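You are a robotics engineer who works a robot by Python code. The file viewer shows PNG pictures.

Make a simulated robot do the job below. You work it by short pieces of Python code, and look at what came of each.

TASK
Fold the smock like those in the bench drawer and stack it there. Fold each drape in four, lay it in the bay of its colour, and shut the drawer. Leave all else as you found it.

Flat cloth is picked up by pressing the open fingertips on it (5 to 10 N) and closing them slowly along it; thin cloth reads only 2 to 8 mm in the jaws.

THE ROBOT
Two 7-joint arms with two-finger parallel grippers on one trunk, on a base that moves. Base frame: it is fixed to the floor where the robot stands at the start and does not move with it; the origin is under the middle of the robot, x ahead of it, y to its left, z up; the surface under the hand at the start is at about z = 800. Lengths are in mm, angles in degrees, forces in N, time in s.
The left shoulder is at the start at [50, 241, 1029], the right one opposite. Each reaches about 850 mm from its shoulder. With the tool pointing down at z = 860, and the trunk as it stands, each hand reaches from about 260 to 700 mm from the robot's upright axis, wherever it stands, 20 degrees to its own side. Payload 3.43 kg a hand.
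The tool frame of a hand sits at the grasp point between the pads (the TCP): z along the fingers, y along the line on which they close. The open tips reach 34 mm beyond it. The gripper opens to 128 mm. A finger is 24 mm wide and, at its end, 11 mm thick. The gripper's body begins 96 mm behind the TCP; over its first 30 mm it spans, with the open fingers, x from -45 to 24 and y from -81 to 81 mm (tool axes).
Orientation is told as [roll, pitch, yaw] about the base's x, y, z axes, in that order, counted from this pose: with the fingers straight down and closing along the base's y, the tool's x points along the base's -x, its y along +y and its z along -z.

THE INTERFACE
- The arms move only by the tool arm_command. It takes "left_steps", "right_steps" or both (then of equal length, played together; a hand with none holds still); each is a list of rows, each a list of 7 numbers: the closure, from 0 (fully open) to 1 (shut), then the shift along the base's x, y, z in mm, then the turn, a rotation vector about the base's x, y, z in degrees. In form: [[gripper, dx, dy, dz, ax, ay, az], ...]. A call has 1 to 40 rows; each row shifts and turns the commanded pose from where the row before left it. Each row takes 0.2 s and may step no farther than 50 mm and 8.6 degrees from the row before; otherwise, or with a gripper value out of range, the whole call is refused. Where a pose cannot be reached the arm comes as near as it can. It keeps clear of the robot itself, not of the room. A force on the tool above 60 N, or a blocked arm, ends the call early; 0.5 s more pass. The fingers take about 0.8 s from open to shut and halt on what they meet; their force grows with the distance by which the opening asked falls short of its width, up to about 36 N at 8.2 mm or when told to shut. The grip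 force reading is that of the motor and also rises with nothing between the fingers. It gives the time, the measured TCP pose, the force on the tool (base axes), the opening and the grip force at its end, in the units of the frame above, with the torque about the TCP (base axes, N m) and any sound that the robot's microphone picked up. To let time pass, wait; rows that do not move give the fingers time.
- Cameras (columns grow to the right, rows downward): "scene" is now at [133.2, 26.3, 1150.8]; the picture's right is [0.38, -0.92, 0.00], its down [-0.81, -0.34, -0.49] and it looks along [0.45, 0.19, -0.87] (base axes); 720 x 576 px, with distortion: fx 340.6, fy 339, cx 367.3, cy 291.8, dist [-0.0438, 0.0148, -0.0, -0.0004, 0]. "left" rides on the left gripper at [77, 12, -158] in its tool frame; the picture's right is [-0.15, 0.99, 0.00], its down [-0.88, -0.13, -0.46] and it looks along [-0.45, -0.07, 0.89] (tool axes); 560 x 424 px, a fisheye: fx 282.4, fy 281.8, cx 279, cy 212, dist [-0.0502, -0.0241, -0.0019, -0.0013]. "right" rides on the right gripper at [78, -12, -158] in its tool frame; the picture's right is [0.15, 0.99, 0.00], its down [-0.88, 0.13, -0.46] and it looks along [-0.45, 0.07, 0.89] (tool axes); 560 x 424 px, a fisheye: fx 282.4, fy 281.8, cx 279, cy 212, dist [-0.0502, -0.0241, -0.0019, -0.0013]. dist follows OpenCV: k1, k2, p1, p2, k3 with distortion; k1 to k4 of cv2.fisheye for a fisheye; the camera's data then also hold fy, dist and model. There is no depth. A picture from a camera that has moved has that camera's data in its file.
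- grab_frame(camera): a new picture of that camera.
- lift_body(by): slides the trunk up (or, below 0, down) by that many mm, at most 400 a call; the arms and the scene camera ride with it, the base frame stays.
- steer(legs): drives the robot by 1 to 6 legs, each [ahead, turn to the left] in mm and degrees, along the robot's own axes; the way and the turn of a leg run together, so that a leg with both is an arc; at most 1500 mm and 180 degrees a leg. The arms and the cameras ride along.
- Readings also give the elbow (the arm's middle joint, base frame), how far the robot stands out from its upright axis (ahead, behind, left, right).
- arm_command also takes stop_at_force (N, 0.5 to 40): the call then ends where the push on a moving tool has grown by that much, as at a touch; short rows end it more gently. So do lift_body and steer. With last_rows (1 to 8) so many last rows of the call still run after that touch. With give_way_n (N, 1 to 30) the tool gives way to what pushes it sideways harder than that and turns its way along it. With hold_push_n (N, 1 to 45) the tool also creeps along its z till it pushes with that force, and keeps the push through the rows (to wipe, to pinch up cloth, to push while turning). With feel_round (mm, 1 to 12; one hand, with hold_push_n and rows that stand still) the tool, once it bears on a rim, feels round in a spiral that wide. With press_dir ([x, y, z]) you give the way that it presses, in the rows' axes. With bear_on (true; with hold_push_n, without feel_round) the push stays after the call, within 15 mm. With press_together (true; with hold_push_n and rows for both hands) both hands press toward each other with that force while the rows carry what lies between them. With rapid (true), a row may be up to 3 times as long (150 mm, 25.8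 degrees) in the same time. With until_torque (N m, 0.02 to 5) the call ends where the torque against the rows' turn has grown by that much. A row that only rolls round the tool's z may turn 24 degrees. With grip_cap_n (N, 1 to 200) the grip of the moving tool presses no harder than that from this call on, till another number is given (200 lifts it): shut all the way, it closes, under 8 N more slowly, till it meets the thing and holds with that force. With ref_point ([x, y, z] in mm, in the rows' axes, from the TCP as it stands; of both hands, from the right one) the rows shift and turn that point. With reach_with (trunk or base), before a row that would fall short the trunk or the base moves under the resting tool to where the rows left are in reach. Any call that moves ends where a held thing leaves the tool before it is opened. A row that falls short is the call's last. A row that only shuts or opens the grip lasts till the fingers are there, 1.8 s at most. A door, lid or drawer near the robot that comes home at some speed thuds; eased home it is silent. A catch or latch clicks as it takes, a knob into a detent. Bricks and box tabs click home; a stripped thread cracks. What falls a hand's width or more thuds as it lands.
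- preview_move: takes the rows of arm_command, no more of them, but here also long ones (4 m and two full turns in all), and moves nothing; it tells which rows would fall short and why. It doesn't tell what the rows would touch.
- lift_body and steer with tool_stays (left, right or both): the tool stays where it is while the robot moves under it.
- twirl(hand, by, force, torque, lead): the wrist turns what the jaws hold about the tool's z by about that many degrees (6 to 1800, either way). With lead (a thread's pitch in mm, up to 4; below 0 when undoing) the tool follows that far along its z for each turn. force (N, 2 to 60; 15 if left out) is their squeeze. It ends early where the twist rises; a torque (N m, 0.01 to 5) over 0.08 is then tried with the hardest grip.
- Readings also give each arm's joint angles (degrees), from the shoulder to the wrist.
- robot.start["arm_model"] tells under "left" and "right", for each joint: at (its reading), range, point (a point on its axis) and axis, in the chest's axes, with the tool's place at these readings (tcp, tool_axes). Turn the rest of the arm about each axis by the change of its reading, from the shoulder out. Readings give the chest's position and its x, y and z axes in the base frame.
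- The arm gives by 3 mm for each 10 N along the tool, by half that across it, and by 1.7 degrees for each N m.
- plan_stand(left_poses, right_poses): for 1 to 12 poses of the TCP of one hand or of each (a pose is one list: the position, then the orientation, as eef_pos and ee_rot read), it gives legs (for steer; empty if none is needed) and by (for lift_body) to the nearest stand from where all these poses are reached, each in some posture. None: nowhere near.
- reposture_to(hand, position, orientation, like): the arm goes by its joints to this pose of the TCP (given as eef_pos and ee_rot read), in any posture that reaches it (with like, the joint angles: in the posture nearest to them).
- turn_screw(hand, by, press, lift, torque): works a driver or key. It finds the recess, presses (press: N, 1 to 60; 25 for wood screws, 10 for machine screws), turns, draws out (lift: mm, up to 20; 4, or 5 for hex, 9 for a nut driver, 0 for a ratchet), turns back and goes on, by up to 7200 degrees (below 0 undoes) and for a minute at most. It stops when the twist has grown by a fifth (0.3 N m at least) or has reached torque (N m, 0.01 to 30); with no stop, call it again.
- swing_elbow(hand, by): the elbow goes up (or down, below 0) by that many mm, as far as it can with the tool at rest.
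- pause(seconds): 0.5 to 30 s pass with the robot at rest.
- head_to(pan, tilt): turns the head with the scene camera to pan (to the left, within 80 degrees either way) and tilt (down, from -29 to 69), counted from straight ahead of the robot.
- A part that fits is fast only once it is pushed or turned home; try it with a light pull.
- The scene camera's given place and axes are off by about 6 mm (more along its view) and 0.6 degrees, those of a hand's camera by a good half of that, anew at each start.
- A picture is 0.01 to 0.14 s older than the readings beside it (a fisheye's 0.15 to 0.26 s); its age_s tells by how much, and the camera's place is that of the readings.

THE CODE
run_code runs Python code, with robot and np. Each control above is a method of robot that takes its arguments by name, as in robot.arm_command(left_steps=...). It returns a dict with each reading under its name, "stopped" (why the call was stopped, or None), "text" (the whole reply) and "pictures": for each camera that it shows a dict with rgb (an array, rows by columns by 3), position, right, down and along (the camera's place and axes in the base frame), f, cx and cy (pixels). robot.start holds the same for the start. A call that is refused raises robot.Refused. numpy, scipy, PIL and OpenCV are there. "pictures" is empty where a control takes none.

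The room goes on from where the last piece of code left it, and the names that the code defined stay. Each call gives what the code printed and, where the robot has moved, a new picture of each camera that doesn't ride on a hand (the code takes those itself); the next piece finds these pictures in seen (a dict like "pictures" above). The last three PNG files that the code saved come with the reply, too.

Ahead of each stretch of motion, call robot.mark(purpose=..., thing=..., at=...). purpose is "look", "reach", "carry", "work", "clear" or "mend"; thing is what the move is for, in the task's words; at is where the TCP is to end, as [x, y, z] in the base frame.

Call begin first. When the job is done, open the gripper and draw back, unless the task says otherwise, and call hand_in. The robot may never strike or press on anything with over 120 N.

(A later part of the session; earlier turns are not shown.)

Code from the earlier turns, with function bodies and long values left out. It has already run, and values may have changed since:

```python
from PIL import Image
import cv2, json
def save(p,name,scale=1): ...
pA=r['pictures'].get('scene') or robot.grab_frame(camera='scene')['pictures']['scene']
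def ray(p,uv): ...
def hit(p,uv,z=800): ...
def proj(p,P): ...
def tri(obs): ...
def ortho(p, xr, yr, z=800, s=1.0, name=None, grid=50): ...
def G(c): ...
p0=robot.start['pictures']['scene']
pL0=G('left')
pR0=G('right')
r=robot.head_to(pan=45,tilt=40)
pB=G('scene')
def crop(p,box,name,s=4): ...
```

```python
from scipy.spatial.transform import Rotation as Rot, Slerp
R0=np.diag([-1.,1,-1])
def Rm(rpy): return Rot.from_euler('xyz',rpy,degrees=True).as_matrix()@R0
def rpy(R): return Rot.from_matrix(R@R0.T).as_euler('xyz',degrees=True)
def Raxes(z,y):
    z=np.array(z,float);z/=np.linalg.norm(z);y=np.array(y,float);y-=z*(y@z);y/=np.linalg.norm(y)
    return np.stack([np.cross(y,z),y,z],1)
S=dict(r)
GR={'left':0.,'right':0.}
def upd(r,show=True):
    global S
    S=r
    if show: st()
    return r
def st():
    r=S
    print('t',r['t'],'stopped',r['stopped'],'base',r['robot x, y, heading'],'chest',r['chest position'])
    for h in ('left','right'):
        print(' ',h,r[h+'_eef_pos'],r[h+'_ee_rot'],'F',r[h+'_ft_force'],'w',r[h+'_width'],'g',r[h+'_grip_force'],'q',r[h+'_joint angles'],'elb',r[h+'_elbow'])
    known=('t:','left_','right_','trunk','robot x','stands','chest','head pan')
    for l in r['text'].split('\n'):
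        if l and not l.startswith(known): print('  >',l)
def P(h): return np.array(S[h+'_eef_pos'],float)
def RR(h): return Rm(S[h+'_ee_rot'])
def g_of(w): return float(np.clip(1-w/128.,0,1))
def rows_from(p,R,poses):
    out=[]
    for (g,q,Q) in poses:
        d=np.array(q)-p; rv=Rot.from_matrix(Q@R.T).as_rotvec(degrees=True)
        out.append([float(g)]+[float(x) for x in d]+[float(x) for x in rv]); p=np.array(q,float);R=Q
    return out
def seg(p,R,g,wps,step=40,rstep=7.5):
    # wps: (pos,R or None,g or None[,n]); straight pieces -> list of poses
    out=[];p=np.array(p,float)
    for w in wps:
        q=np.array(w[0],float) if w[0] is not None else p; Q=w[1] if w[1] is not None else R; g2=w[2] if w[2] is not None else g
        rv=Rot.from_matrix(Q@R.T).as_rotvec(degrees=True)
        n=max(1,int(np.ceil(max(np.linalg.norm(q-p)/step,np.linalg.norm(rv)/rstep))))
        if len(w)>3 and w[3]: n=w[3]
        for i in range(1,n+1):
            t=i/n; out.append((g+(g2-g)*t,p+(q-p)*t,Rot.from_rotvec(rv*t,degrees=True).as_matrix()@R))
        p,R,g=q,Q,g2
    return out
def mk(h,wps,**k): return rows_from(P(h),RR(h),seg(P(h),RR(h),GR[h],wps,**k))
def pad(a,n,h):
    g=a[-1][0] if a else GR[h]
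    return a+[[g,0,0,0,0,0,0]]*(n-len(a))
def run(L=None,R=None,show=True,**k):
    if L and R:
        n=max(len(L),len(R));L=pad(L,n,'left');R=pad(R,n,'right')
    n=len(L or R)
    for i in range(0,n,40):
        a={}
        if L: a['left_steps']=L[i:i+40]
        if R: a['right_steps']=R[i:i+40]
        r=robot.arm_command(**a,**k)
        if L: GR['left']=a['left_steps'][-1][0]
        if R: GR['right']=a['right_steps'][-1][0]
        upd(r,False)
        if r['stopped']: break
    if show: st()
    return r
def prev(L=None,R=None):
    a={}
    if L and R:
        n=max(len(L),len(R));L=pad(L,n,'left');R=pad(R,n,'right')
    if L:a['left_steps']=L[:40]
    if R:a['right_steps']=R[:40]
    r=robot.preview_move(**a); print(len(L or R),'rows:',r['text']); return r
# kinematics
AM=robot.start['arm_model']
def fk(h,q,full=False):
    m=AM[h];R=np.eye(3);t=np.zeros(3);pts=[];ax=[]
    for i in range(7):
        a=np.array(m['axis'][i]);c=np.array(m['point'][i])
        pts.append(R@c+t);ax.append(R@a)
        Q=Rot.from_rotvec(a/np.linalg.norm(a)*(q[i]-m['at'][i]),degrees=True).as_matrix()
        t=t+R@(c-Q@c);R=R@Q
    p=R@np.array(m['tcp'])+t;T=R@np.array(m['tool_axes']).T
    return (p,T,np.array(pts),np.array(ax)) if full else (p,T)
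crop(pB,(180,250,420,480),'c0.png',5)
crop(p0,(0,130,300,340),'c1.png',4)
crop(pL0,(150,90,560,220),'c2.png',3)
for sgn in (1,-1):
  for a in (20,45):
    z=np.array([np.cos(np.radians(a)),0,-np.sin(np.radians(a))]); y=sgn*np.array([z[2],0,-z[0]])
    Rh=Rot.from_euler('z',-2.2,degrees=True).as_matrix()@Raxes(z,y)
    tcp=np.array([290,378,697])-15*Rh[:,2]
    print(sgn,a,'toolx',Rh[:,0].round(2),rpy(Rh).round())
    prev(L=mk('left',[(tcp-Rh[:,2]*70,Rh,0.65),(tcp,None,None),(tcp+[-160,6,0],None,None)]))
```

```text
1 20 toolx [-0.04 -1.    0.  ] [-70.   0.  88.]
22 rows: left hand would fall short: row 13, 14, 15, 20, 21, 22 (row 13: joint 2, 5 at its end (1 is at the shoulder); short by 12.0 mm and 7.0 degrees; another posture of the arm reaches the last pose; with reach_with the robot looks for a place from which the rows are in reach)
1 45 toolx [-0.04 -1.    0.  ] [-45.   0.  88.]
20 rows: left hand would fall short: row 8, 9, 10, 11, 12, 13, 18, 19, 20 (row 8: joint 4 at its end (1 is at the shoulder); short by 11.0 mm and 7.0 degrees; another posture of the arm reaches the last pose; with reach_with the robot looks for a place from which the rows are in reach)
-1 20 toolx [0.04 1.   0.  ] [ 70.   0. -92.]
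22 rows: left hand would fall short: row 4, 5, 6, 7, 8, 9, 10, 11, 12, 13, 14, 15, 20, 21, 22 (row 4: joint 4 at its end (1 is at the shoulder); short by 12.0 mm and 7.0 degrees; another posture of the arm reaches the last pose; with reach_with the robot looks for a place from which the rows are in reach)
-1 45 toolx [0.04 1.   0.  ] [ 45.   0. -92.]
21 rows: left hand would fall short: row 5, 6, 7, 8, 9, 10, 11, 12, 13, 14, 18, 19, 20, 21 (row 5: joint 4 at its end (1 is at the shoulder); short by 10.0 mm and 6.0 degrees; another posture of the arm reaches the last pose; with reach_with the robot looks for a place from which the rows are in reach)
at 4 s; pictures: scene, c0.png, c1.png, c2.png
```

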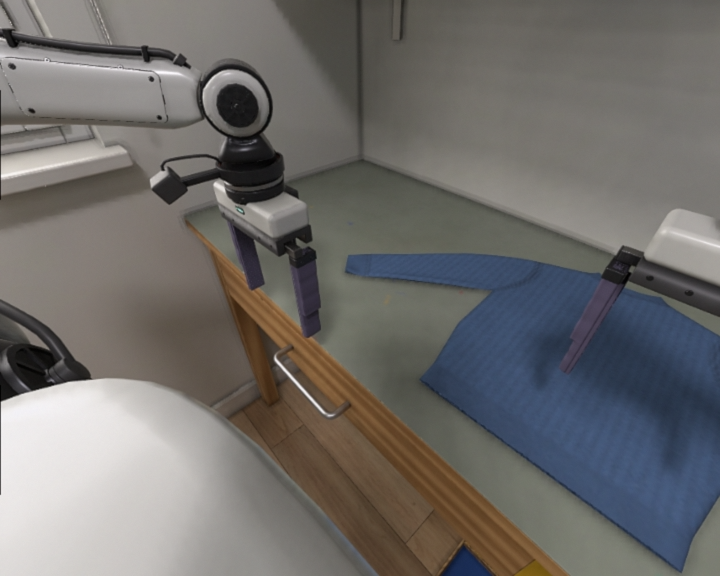

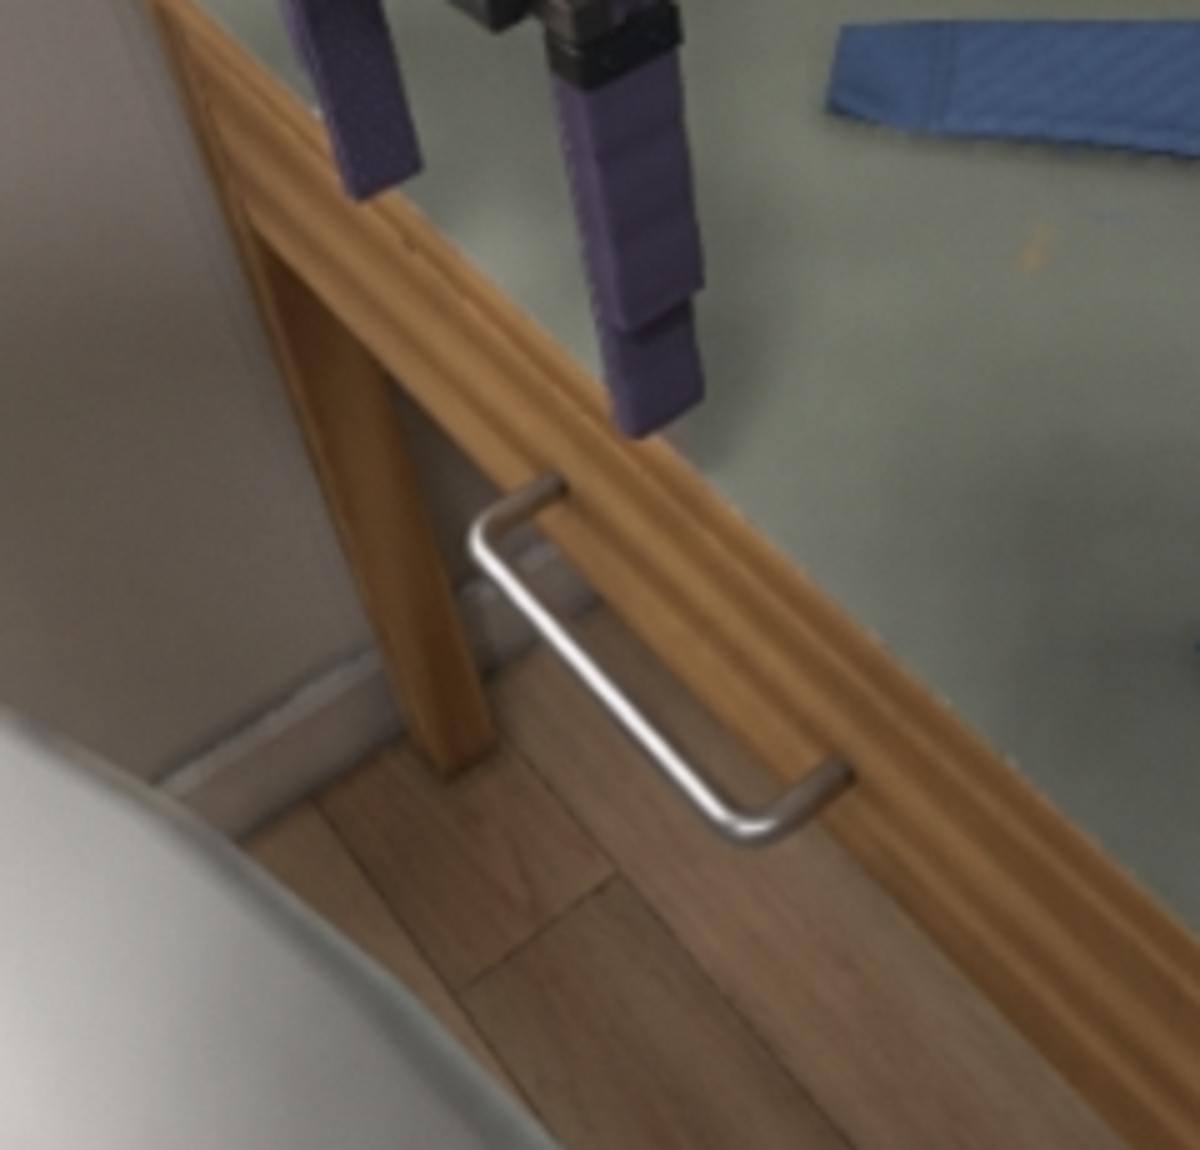

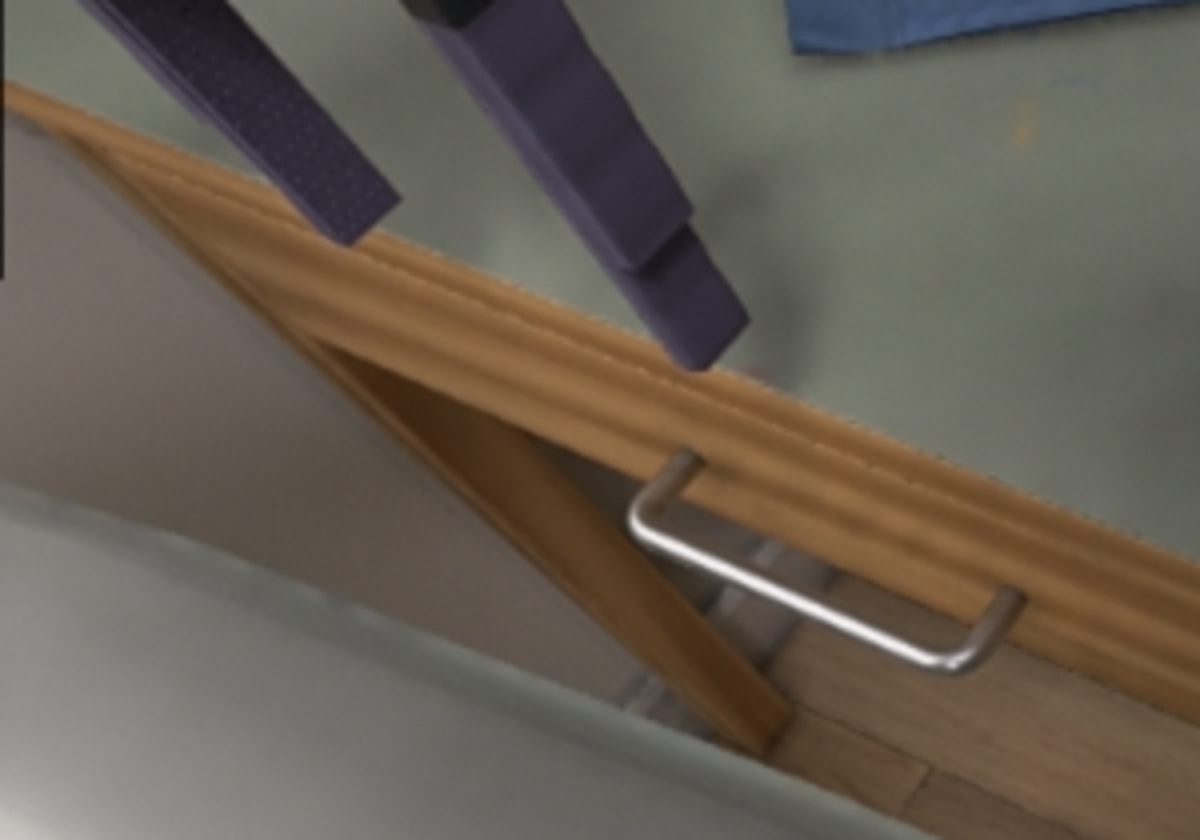

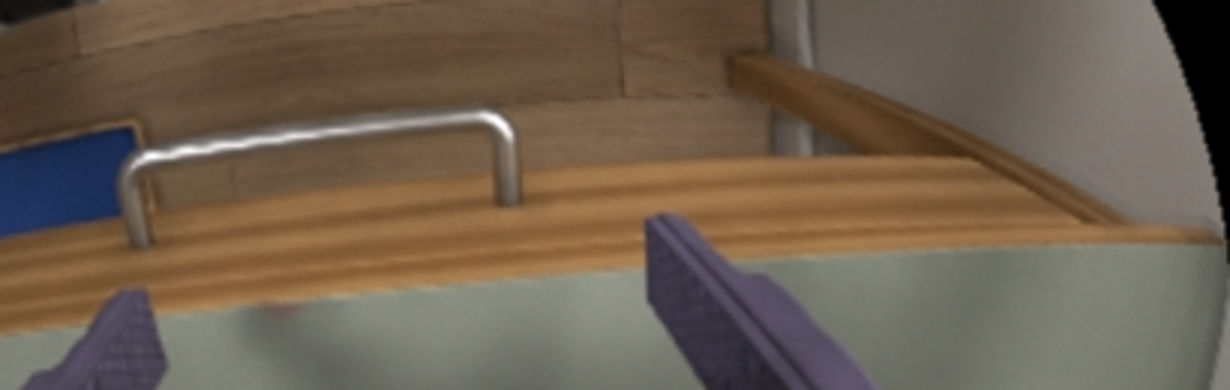

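```python
def c(box,s,u,v): return (box[0]+u/s-0.5,box[1]+v/s-0.5)
bB=(180,250);b0=(0,130);bL=(150,90)
print('footL',tri([(pB,c(bB,5,560,485)),(p0,c(b0,4,692,458)),(pL0,c(bL,3,509,203))]))
print('footR',tri([(pB,c(bB,5,845,768)),(p0,c(b0,4,1014,595)),(pL0,c(bL,3,141,246))]))
print('cornL',tri([(pB,c(bB,5,470,535)),(p0,c(b0,4,628,527)),(pL0,c(bL,3,503,117))]))
print('cornR',tri([(pB,c(bB,5,752,842)),(p0,c(b0,4,955,672)),(pL0,c(bL,3,126,161))]))
print('drawer lowL',tri([(pB,c(bB,5,245,222)),(p0,c(b0,4,312,338)),(pL0,c(bL,3,968,157))]))
print('drawer lowR',tri([(pA,c((180,280),3,158,768)),(p0,c((360,320),4,270,178))]))
print('bench corner',hit(pB,[(186,216),(362,159)],800))
print('wall base',hit(pB,[c(bB,5,240,840),c(bB,5,600,600),c(bB,5,450,780)],0), hit(pL0,[c(bL,3,770,20),c(bL,3,770,150)],0))
print('edge',hit(pL0,[c(bL,3,0,335),c(bL,3,400,292),c(bL,3,900,247)],800),hit(pA,[(200,505),(480,282),(603,179)],800))
print('sill',hit(pB,[(130,160)],900),hit(pB,[(130,160)],1000))
for h in ('left',):
    p,T,pts,ax=fk(h,AM[h]['at'],True); print(pts)
    print(np.linalg.norm(pts[3]-pts[1]),np.linalg.norm(pts[5]-pts[3]))
    for q4 in (2,20,40,60,90,120,144):
        q=list(AM[h]['at']);q[3]=q4;p,T,pts,ax=fk(h,q,True);print(q4,np.linalg.norm(pts[5]-pts[1]))
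```

```text
footL (array([326.7, 454.8, 701.8]), [1.5, 2.9, 3.5])
footR (array([321.7, 295. , 700.4]), [1.1, 3.0, 3.2])
cornL (array([289.1, 456.5, 702.5]), [0.6, 3.7, 3.8])
cornR (array([283.7, 297. , 699.7]), [1.7, 3.2, 2.3])
drawer lowL (array([339.8, 749.9, 640. ]), [2.5, 2.3, 2.9])
drawer lowR (array([304.1,   2.8, 665.6]), [0.1, 0.1])
bench corner [[344.69451888 891.98466296 800.        ]
 [920.81407099 877.36079514 800.        ]]
wall base [[229.42844296 905.14289187   0.        ]
 [557.09673012 895.41040974   0.        ]
 [371.18674093 837.57519779   0.        ]] [[322.99548798 909.13513794   0.        ]
 [504.35607992 898.88627709   0.        ]]
edge [[317.77795404 270.34838547 800.        ]
 [324.46781666 407.91645044 800.        ]
 [329.13069119 585.60424771 800.        ]] [[ 302.05302531   -4.45085511  800.        ]
 [ 282.35803566 -468.56480876  800.        ]
 [ 265.89026055 -998.9360349   800.        ]]
sill [[ 312.1993582  1074.51957379  900.        ]] [[ 248.24817628  713.24069784 1000.        ]]
[[ 50.  176.8   0. ]
 [ 50.  241.2   0. ]
 [ 37.5 325.6  36.8]
 [ 28.2 524.7 124.9]
 [122.5 498.3 119.2]
 [303.3 408.2  90.8]
 [303.3 408.3  35.8]]
310.55997810406933 300.6909875603192
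2 610.5431250330813
20 607.6281197170689
40 586.8617479815009
60 548.2694062879242
90 459.6650769278947
120 339.7628321209055
144 226.76811590765004
at 4 s; pictures: none, as the robot has not moved
```

```python
TH=-2.2
Rz=lambda a: Rot.from_euler('z',a,degrees=True).as_matrix()
U=Rz(TH)@[1,0,0];V=Rz(TH)@[0,1,0];Z=np.array([0,0,1.])
H0=np.array([286.5,377,700])
def Rhandle(a,sgn):
    z=np.array([np.cos(np.radians(a)),0,-np.sin(np.radians(a))]); y=sgn*np.array([z[2],0,-z[0]])
    return Rz(TH)@Raxes(z,y)
for sgn in (1,-1):
  for a in (45,60,70):
    Rh=Rhandle(a,sgn); tcp=H0-18*Rh[:,2]
    poses=[list(tcp-U*d)+list(rpy(Rh)) for d in (0,100,200,300,380)]
    r=robot.plan_stand(left_poses=[[float(x) for x in p] for p in poses]); print(sgn,a,r['text'])
def ik(h,q,p,R,it=60,qn=None):
    q=np.array(q,float);rg=np.array(AM[h]['range'])
    for i in range(it):
        pp,T,pts,ax=fk(h,q,True)
        e=np.r_[p-pp,200*Rot.from_matrix(R@T.T).as_rotvec()]
        J=np.r_[np.cross(ax,pp-pts).T,200*ax.T]
        mid=rg.mean(1);half=(rg[:,1]-rg[:,0])/2
        x=(q-mid)/half
        w=1/(1+50*np.clip(np.abs(x)-0.85,0,1)*10)
        Jw=J*w
        Ji=Jw.T@np.linalg.inv(Jw@Jw.T+100*np.eye(6))
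        dq=w*(Ji@e)
        N=np.eye(7)-np.linalg.pinv(J)@J
        dq=dq+N@(-0.05*x**5)
        m=np.abs(dq).max()
        if m>0.2:dq*=0.2/m
        q=np.clip(q+np.degrees(dq),rg[:,0],rg[:,1])
        if np.linalg.norm(e)<0.5 and i>3:break
    return q,np.linalg.norm(e)
def sim(h,q,poses,base=(0,0,0),cz=1028.4):
    B=Rz(base[2]);o=np.array([base[0],base[1],cz]);out=[]
    for g,p,R in poses:
        q,e=ik(h,q,B.T@(p-o),B.T@R,it=25);out.append((e,q))
    return out
for bx in (-250,-350,-420):
 for sgn in (1,-1):
  for a in (45,65):
    Rh=Rhandle(a,sgn); tcp=H0-18*Rh[:,2]
    ps=seg(P('left')+[bx,0,0],RR('left'),0,[(tcp-Rh[:,2]*70,Rh,0.65),(tcp,None,None),(tcp-U*380,None,None)])
    o=sim('left',S['left_joint angles'],ps,(bx,0,0))
    print(bx,sgn,a,[int(e) for e,q in o],o[-11][1].round(),o[-1][1].round())
```

```text
1 45 legs: []
by: 100.0
1 60 legs: []
by: 100.0
1 70 legs: []
by: 100.0
-1 45 legs: []
by: 100.0
-1 60 legs: []
by: 100.0
-1 70 legs: []
by: 100.0
-250 1 45 [0, 0, 0, 0, 0, 0, 0, 0, 0, 0, 0, 0, 0, 0, 0, 0, 0, 0, 0, 0, 1, 6, 8, 5, 1] [ 24.  73. -43. 113.  36. -44. 139.] [-53. -21.  69. 144.  81. -75.  31.]
-250 1 65 [0, 0, 0, 0, 0, 0, 0, 0, 0, 0, 0, 0, 0, 0, 0, 0, 0, 0, 0, 0, 0, 10, 22, 28, 29] [-55. 128.  21. 102.  82. -28. 138.] [-50.   0.  67. 144.  69. -92.  56.]
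-250 -1 45 [0, 0, 0, 0, 0, 0, 0, 0, 0, 0, 0, 0, 0, 0, 0, 0, 0, 0, 0, 0, 0, 1, 6, 8, 5, 1] [-53. 131.   5. 113.  -6. -27.  44.] [ -55.  -20.   68.  144.   81.  -74. -149.]
-250 -1 65 [0, 0, 0, 0, 0, 0, 0, 0, 0, 0, 0, 0, 0, 0, 0, 0, 0, 0, 0, 0, 0, 10, 22, 28, 29] [-55. 129.  20. 102.  83. -28. -42.] [ -50.    0.   67.  144.   70.  -92. -124.]
-350 1 45 [0, 0, 0, 0, 0, 0, 0, 0, 0, 0, 0, 0, 5, 10, 22, 19, 13, 7, 0, 1, 0, 0, 0, 1, 6] [-66. 133.  26.  87.  64. -12. 153.] [  80.  135. -134.  144.    8.  -16.  142.]
-350 1 65 [0, 0, 0, 0, 0, 0, 0, 0, 0, 0, 0, 0, 0, 0, 5, 0, 0, 0, 0, 0, 0, 0, 0, 1, 13] [-66. 143.  24.  77. 118. -26. 110.] [-44.  28.  46. 144.  55. -88.  88.]
-350 -1 45 [0, 0, 0, 0, 0, 0, 0, 0, 0, 0, 0, 0, 0, 0, 0, 0, 0, 0, 0, 0, 0, 0, 0, 0, 1, 6] [-64. 141.  14.  91.   2. -15.  46.] [ -49.   -1.   51.  144.   62.  -66. -124.]
-350 -1 65 [0, 0, 0, 0, 0, 0, 0, 0, 0, 0, 0, 0, 0, 0, 6, 0, 0, 0, 0, 0, 0, 0, 0, 1, 13] [-66. 142.  25.  77. 117. -26. -70.] [-46.  29.  46. 144.  56. -86. -91.]
-420 1 45 [0, 0, 0, 0, 0, 0, 0, 0, 0, 0, 0, 0, 5, 12, 36, 22, 21, 18, 11, 5, 1, 0, 0, 0, 0] [-66. 145.  17.  76.  82.  -3. 148.] [  82.  117. -127.  142.    7.  -29.  157.]
-420 1 65 [0, 0, 0, 0, 0, 0, 0, 0, 0, 0, 0, 0, 5, 23, 49, 22, 2, 0, 0, 0, 0, 0, 0, 0, 0] [-66. 147.  21.  70. 131. -22. 100.] [-50.  58.  37. 139.  54. -71. 115.]
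-420 -1 45 [0, 0, 0, 0, 0, 0, 0, 0, 0, 0, 0, 0, 0, 0, 1, 31, 5, 0, 0, 0, 0, 0, 0, 0, 0, 0] [-66. 147.  15.  79.  10.  -5.  43.] [-21. 119. -49. 142. -42. -45.  51.]
-420 -1 65 [0, 0, 0, 0, 0, 0, 0, 0, 0, 0, 0, 0, 5, 23, 49, 22, 2, 0, 0, 0, 0, 0, 0, 0, 0] [-66. 147.  22.  70. 131. -22. -80.] [-51.  58.  37. 139.  54. -71. -65.]
at 4 s; pictures: scene
```

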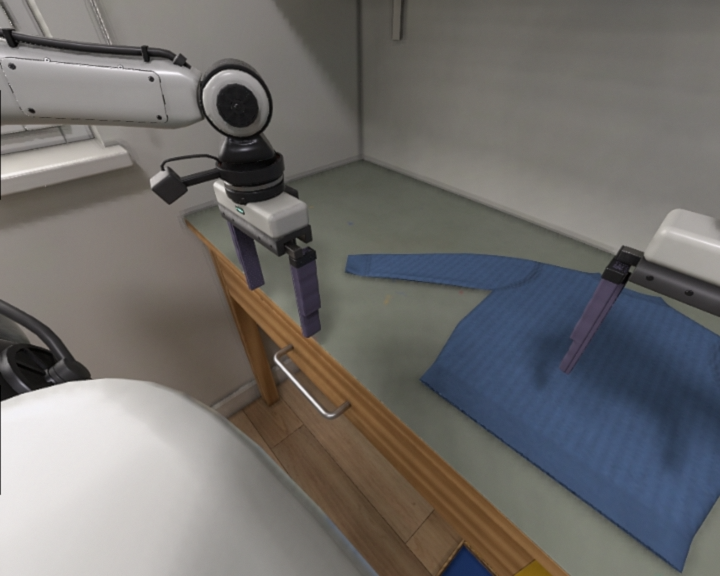

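```python
robot.mark(purpose="reach", thing="bench drawer", at=[303,409,984])
upd(robot.lift_body(by=100))
robot.mark(purpose="look", thing="floor behind the robot and drapes", at=[303,409,984])
upd(robot.head_to(pan=-80,tilt=25),False)
pC=G('scene');save(pC,'c.png',2)
pL1=G('left');pR1=G('right');save(pL1,'left.png',1.5);save(pR1,'right.png',1.5)
```

```text
t 5.7 stopped None base [2.6, 1.8, 0.2] chest [0.2, 0.6, 1129.4]
  left [303.4, 408.9, 982.3] [-0.1, -0.1, 0.0] F [0.0, -0.5, -0.1] w 128.1 g 0.0 q [18.8, 114.7, -13.8, 125.2, 112.9, -81.9, 26.5] elb [29.4, 527.9, 1252.6]
  right [440.7, 2.1, 1028.8] [-0.1, 0.0, 0.0] F [0.2, -0.7, -0.1] w 127.9 g 0.1 q [101.0, 10.0, -79.2, 84.1, -80.2, 103.5, -103.7] elb [352.3, -276.0, 1188.8]
at 8 s; pictures: scene, c.png, left.png, right.png
```

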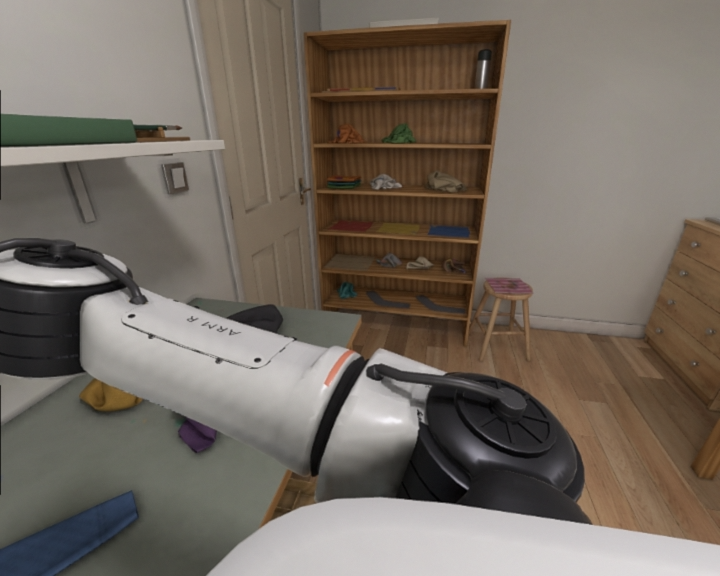

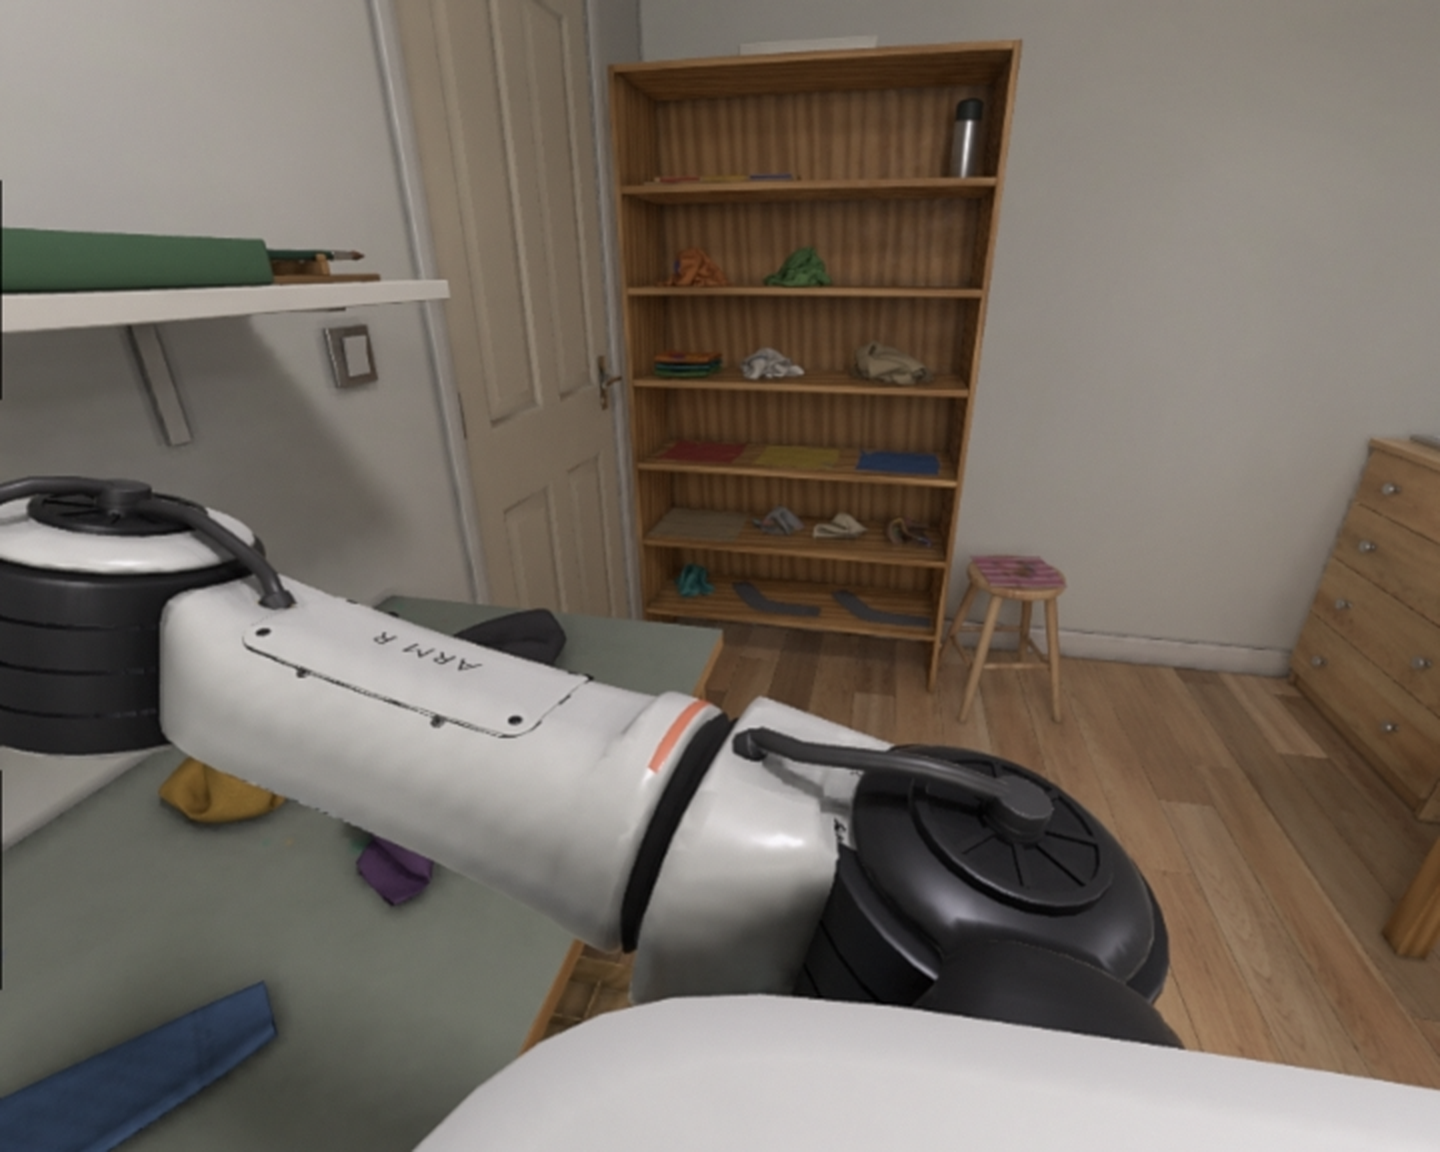

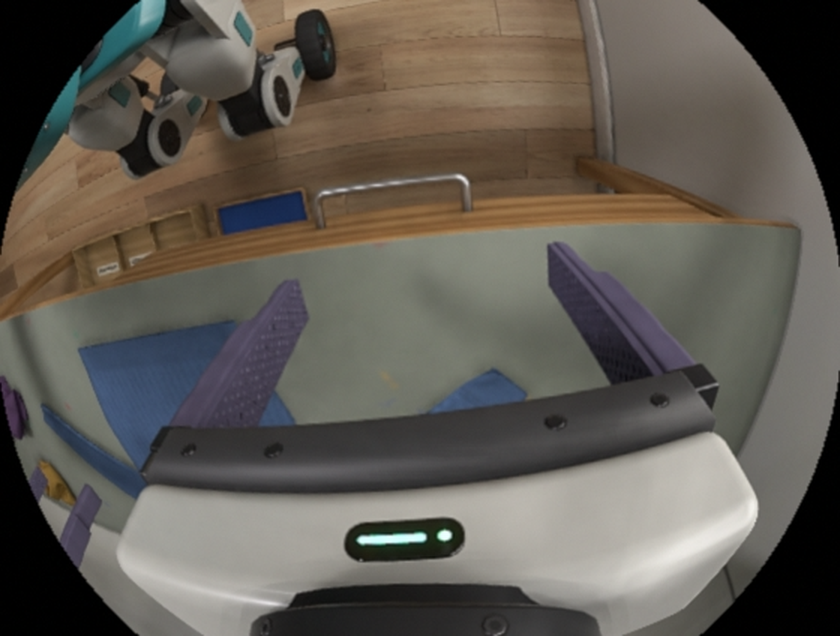

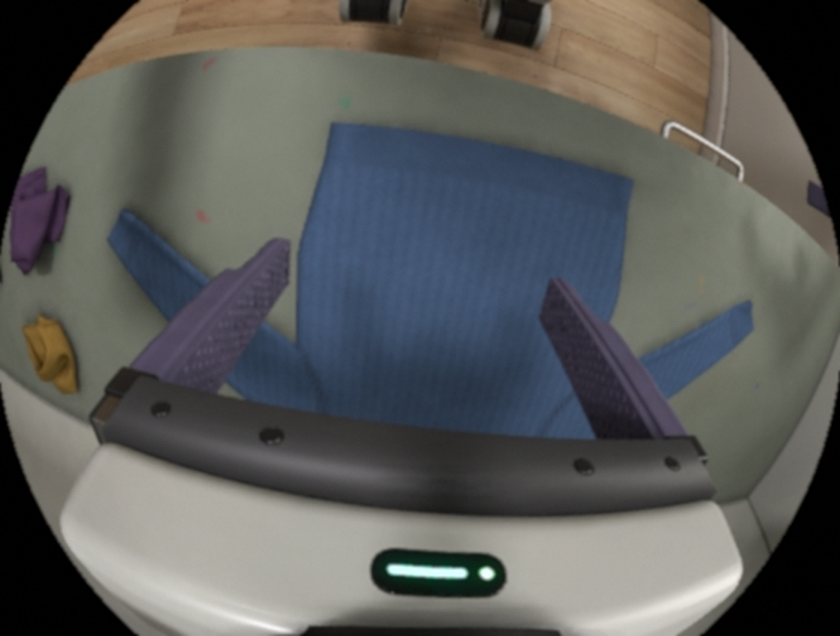

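```python
print(pC['position'])
print('leg',hit(pC,[(705,478),(712,412),(645,342)],0))
for z in (1150,1200,1230,1260): print(z,hit(pC,[(224,149),(0,166)],z).round())
for x in (600,650,700,860):
    d=ray(pC,[(224,149),(0,166),(88,221),(130,158)]);o=pC['position'];print(x,(o+d*((x-o[0])/d[:,:1])).round())
robot.mark(purpose="reach", thing="bench drawer", at=[3,415,982])
upd(robot.steer(legs=[[-300,-2.4]]))
upd(robot.head_to(pan=0,tilt=32),False)
pD=G('scene');save(pD,'d.png',2)
pL2=G('left');pR2=G('right');save(pL2,'left.png',1.5);save(pR2,'right.png',1.5)
```

```text
[  86.9  -96.  1304.2]
leg [[-1159.03099901 -1255.48976447     0.        ]
 [-1469.97905255 -1687.39452633     0.        ]
 [-1492.06807198 -2363.39029904     0.        ]]
1150 [[ 2723. -4420.  1150.]
 [ 2706. -1855.  1150.]]
1200 [[ 1868. -3018.  1200.]
 [ 1857. -1285.  1200.]]
1230 [[ 1355. -2177.  1230.]
 [ 1347.  -943.  1230.]]
1260 [[  842. -1335.  1260.]
 [  838.  -600.  1260.]]
600 [[ 600. -938. 1274.]
 [ 600. -441. 1274.]
 [ 600. -526. 1187.]
 [ 600. -638. 1271.]]
650 [[  650. -1020.  1271.]
 [  650.  -474.  1271.]
 [  650.  -568.  1175.]
 [  650.  -691.  1268.]]
700 [[  700. -1102.  1268.]
 [  700.  -508.  1268.]
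 [  700.  -609.  1164.]
 [  700.  -744.  1265.]]
860 [[  860. -1364.  1259.]
 [  860.  -615.  1259.]
 [  860.  -743.  1127.]
 [  860.  -913.  1255.]]
t 10.4 stopped None base [-288.2, 5.6, -2.3] chest [-289.0, 4.6, 1129.0]
  left [30.8, 401.8, 983.1] [0.1, -0.1, -2.2] F [-0.2, -0.2, 0.3] w 128.1 g 0.1 q [18.8, 114.8, -13.6, 125.1, 112.9, -82.0, 26.5] elb [-241.8, 528.8, 1251.7]
  right [151.5, -9.1, 1028.0] [-0.1, 0.0, -2.3] F [1.2, 1.5, 0.2] w 127.9 g 0.1 q [101.0, 10.0, -79.2, 84.1, -80.2, 103.5, -103.7] elb [51.6, -283.7, 1191.3]
at 12 s; pictures: scene, d.png, left.png, right.png
```

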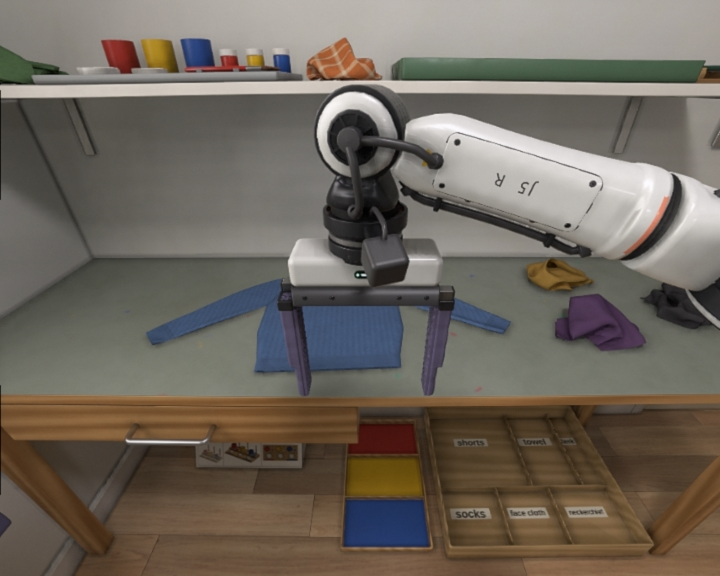

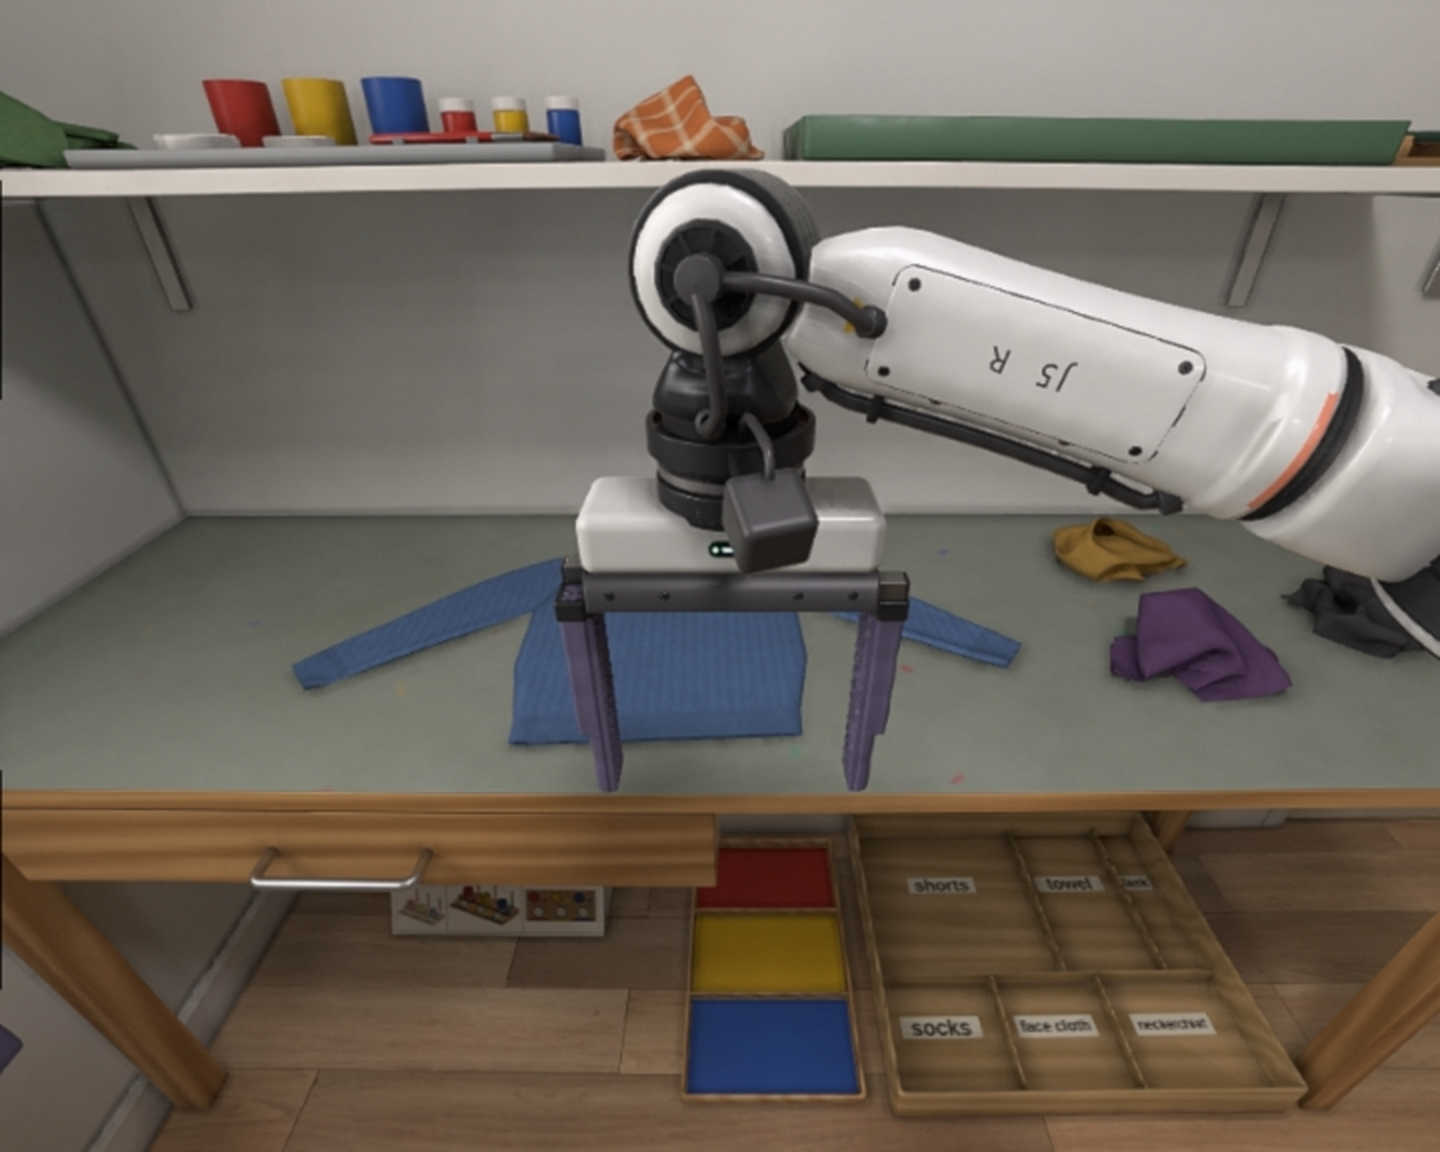

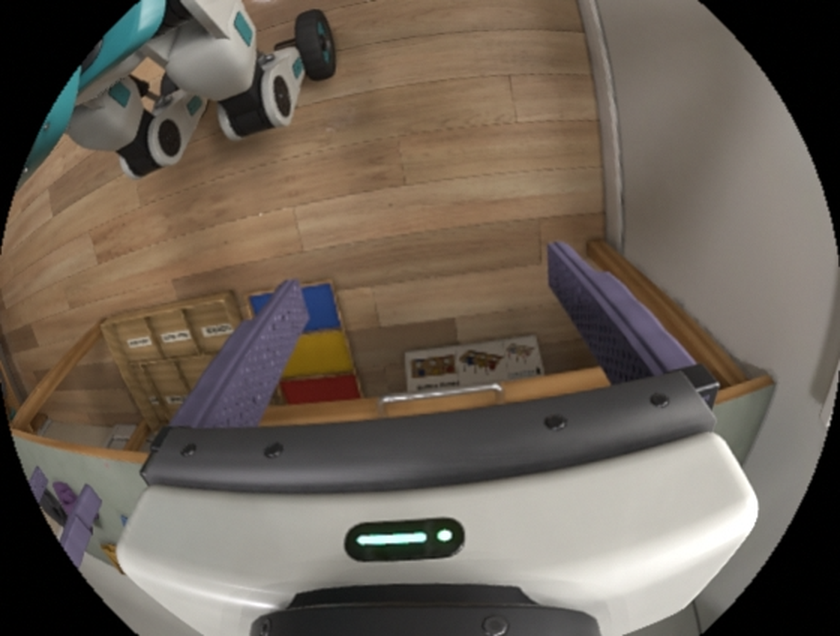

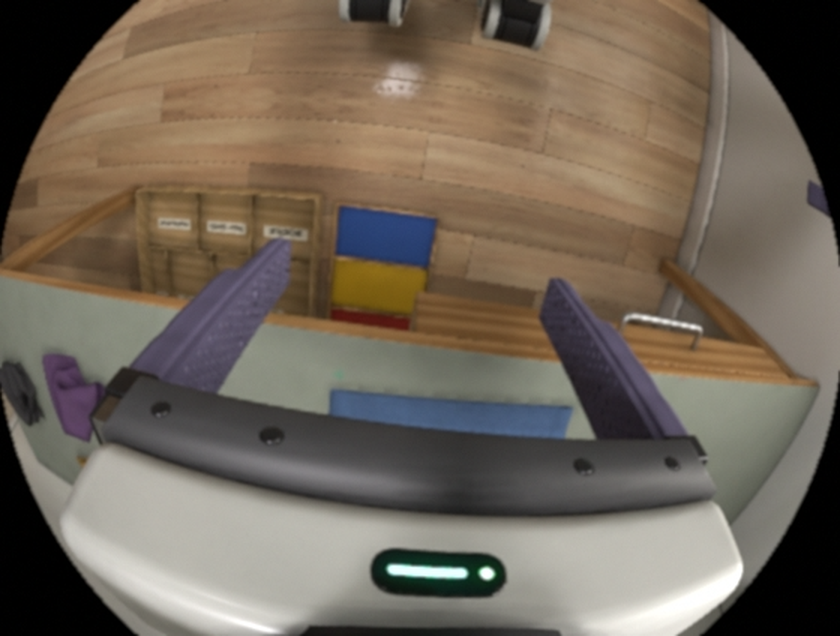

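```python
crop(pD,(100,390,260,470),'c0.png',8)
print('footL',tri([(pD,(135.5,426)),(pB,c(bB,5,560,485)),(pL0,c(bL,3,509,203))]))
print('footR',tri([(pD,(212,426.5)),(pB,c(bB,5,845,768)),(pL0,c(bL,3,141,246))]))
print('bar',tri([(pD,(126.5,440.5)),(pB,c(bB,5,470,535)),(pL0,c(bL,3,503,117))]),tri([(pD,(204,441.5)),(pB,c(bB,5,752,842)),(pL0,c(bL,3,126,161))]))
print('shelf bracket',tri([(pD,(619,153)),(pC,(88,221))]),'green end',tri([(pD,(704,61)),(pC,(132,120))]))
for x in (600,650,700): 
    d=ray(pD,[(200,93),(550,93)]);o=pD['position'];print(x,(o+d*((x-o[0])/d[:,:1])).round())
def basenow(): 
    b=S['robot x, y, heading'];return (S['chest position'][0],S['chest position'][1],b[2]),S['chest position'][2]
b,cz=basenow()
rng=np.random.default_rng(0)
for sgn in (1,-1):
  for a in (55,):
    Rh=Rhandle(a,sgn); tcp=H0-15*Rh[:,2]; pre=tcp-Rh[:,2]*70
    ps=seg(pre,Rh,0,[(tcp,None,None),(tcp-U*400,None,None)])
    for seed in ([30,30,0,70,0,0,0],[30,60,-40,70,40,-40,0],[0,60,-20,70,60,-40,0],[60,40,-60,70,60,-40,0],[40,30,50,70,-40,40,0],[18,100,-13,100,112,-60,26+90*sgn]):
        q,e=ik('left',seed,Rz(b[2]).T@(pre-[b[0],b[1],cz]),Rz(b[2]).T@Rh,it=200)
        o=sim('left',q,ps,b,cz)
        print(sgn,a,int(e),q.round(),max(int(e) for e,q in o),o[-1][1].round(),fk('left',q,True)[2][3].round())
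```

```text
footL (array([328.6, 456.3, 697.5]), [2.0, 1.2, 3.2])
footR (array([322.4, 295.5, 699.4]), [2.9, 1.3, 3.0])
bar (array([291.5, 456.4, 699.9]), [1.3, 2.4, 1.9]) (array([284.7, 297.5, 700.9]), [2.7, 2.6, 1.1])
shelf bracket (array([ 918.8, -796.9, 1116.6]), [4.6, 4.6]) green end (array([ 561.5, -621.3, 1331.1]), [1.2, 1.2])
600 [[ 600.  279. 1280.]
 [ 600. -376. 1280.]]
650 [[ 650.  298. 1279.]
 [ 650. -402. 1279.]]
700 [[ 700.  317. 1278.]
 [ 700. -428. 1278.]]
1 55 0 [ 23. -11.  41. 107.  -0. -90.  48.] 0 [-57. -12.  47. 135.  59. -59.  41.] [ 182.  194. -277.]
1 55 0 [  5.  48.  -8. 107.  39. -67. 109.] 0 [-52. -17.  51. 135.  58. -65.  36.] [  88.  471. -206.]
1 55 0 [  4.  43.  -3. 107.  36. -70. 104.] 0 [-55. -14.  49. 135.  58. -62.  39.] [  87.  451. -226.]
1 55 0 [ 13.  63. -26. 107.  43. -57. 122.] 0 [-55. -14.  49. 135.  58. -62.  39.] [ 101.  513. -142.]
1 55 0 [ 24. -13.  43. 107.  -2. -90.  46.] 0 [-57. -12.  47. 135.  59. -59.  40.] [ 188.  187. -273.]
1 55 0 [ 13.  63. -26. 107.  43. -57. 122.] 0 [-55. -14.  49. 135.  58. -62.  39.] [ 101.  512. -142.]
-1 55 0 [ 41.  73. -63. 107.  46. -46. -44.] 0 [ -4.  99. -94. 135. -59. -53.  44.] [125. 533. -74.]
-1 55 0 [ 33.  72. -54. 107.  45. -48. -47.] 0 [-13.  99. -86. 135. -59. -54.  45.] [120. 531. -87.]
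-1 55 0 [ 20.  68. -37. 107.  45. -52. -52.] 0 [-28. 100. -72. 135. -59. -57.  47.] [ 109.  523. -116.]
-1 55 0 [ 51.  74. -75. 107.  46. -44. -41.] 0 [   6.  100. -103.  135.  -59.  -51.   43.] [132. 535. -61.]
-1 55 0 [-58. 136.   4. 107.   5. -19.  42.] 33 [-48. 102. -55. 135. -58. -60.  49.] [251. 455. 101.]
-1 55 0 [ 13.  63. -26. 107.  43. -56. -57.] 0 [ -57.  -12.   47.  135.   59.  -59. -139.] [ 101.  513. -141.]
at 12 s; pictures: c0.png
```

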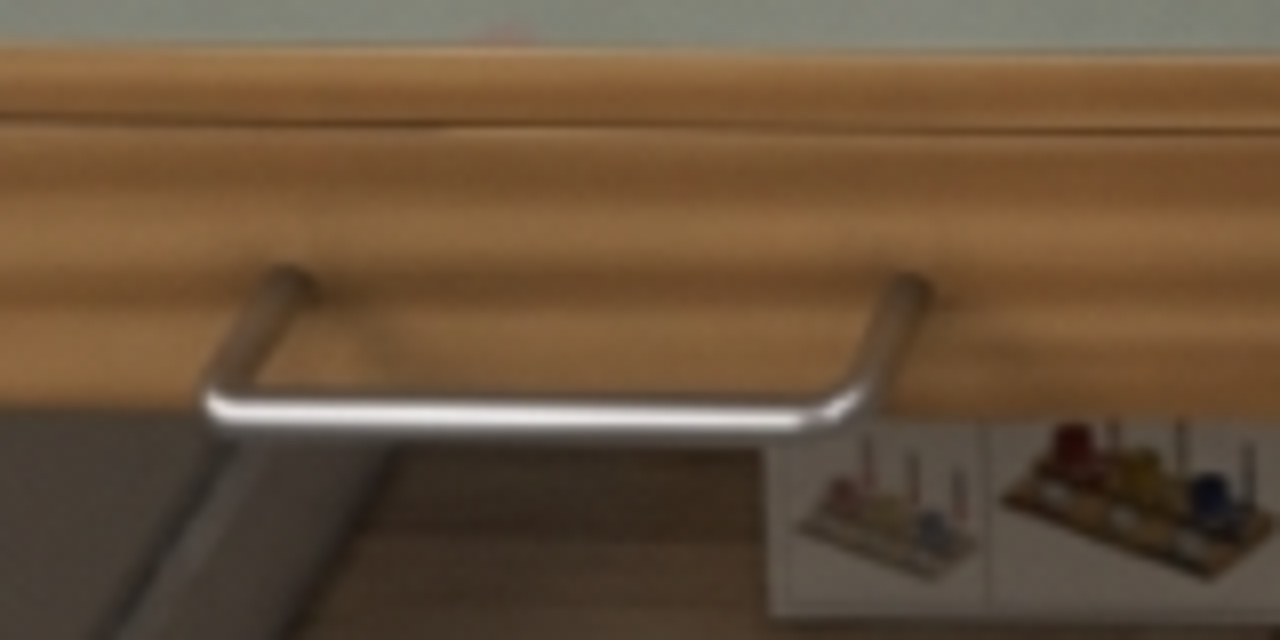

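```python
H0=np.array([288,377,700.])
for sgn in (1,-1):
    Rh=Rhandle(50,sgn); tcp=H0-15*Rh[:,2]; pre=tcp-Rh[:,2]*70
    prev(L=mk('left',[(pre,Rh,g_of(32)),(tcp,None,None),(tcp-U*400,None,None)]))
def w2c(p,R):
    b,cz=basenow();return Rz(b[2]).T@(p-[b[0],b[1],cz]),Rz(b[2]).T@R
def c2w(p):
    b,cz=basenow();return Rz(b[2])@p+[b[0],b[1],cz]
Rh=Rhandle(50,1); tcp=H0-15*Rh[:,2]; pre=tcp-Rh[:,2]*70
q,e=ik('left',[10,55,-20,107,42,-60,115],*w2c(pre,Rh),it=100);print(q.round(),e)
q0=np.array(S['left_joint angles'])
for t in np.linspace(0,1,7): print(c2w(fk('left',q0+(q-q0)*t)[0]).round())
```

```text
25 rows: every row is in reach
25 rows: left hand would fall short: row 14, 15 (row 14: joint 1 at its end (1 is at the shoulder); short by 6.0 mm and 0.0 degrees; another posture of the arm reaches the last pose; with reach_with the robot looks for a place from which the rows are in reach)
[  2.  57. -15. 109.  37. -54. 120.] 0.0016611009659848238
[ 31. 400. 985.]
[ 81. 408. 950.]
[127. 411. 914.]
[166. 410. 878.]
[197. 404. 841.]
[220. 394. 803.]
[233. 379. 765.]
at 12 s; pictures: scene
```

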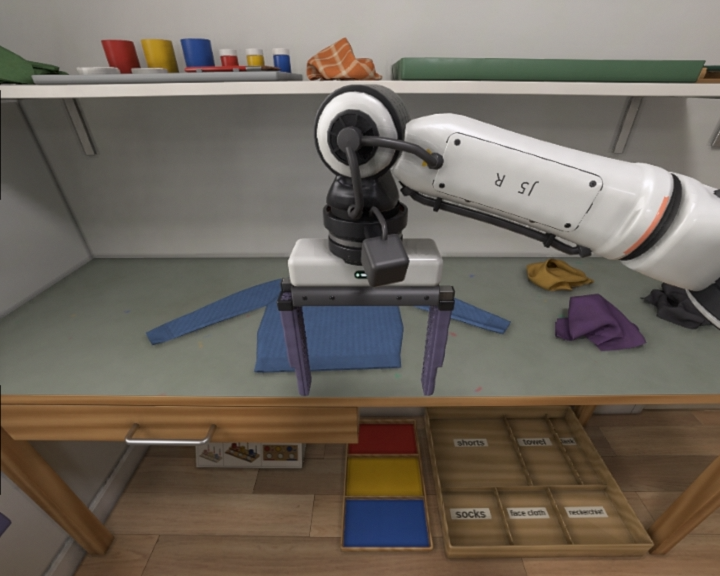

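```python
robot.mark(purpose="reach", thing="bench drawer handle", at=[float(x) for x in pre])
L=mk('left',[(pre,Rh,g_of(32))])
Rr=mk('right',[([130,-230,1000],None,None,len(L))])
run(L,Rr)
upd(robot.head_to(pan=35,tilt=52),False)
pE=G('scene');pL3=G('left')
def draw(p,pts,name,s=2,box=None):
    im=cv2.resize(p['rgb'],None,fx=s,fy=s,interpolation=cv2.INTER_CUBIC)
    for u,v in proj(p,pts):
        cv2.circle(im,(int((u+.5)*s),int((v+.5)*s)),3,(255,0,0),-1)
    if box: im=im[box[1]*s:box[3]*s,box[0]*s:box[2]*s]
    Image.fromarray(im).save(name)
pts=[H0,H0+V*75,H0-V*75,P('left')+RR('left')@[0,16,34],P('left')+RR('left')@[0,-16,34]]
draw(pL3,pts,'left.png');draw(pE,pts,'e.png')
```

```text
t 16.0 stopped None base [-287.9, 4.9, -2.3] chest [-289.3, 4.6, 1128.7]
  left [235.0, 378.6, 764.3] [-40.0, 0.2, 87.8] F [0.3, 0.3, 0.4] w 31.9 g 0.1 q [7.5, 64.5, -25.5, 108.5, 37.2, -49.1, 127.9] elb [-183.1, 519.2, 985.1]
  right [128.9, -231.0, 1001.1] [-0.1, 0.0, -2.3] F [0.3, 0.0, 0.3] w 127.9 g 0.1 q [99.4, 48.9, -81.7, 107.2, -79.3, 102.7, -120.1] elb [-42.1, -465.5, 1166.7]
  > left joints allow a turn about the tool's z of: [330.0, -130.0]
  > right joints allow a turn about the tool's z of: [290.0, -50.0]
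at 17 s; pictures: scene, left.png, e.png
```

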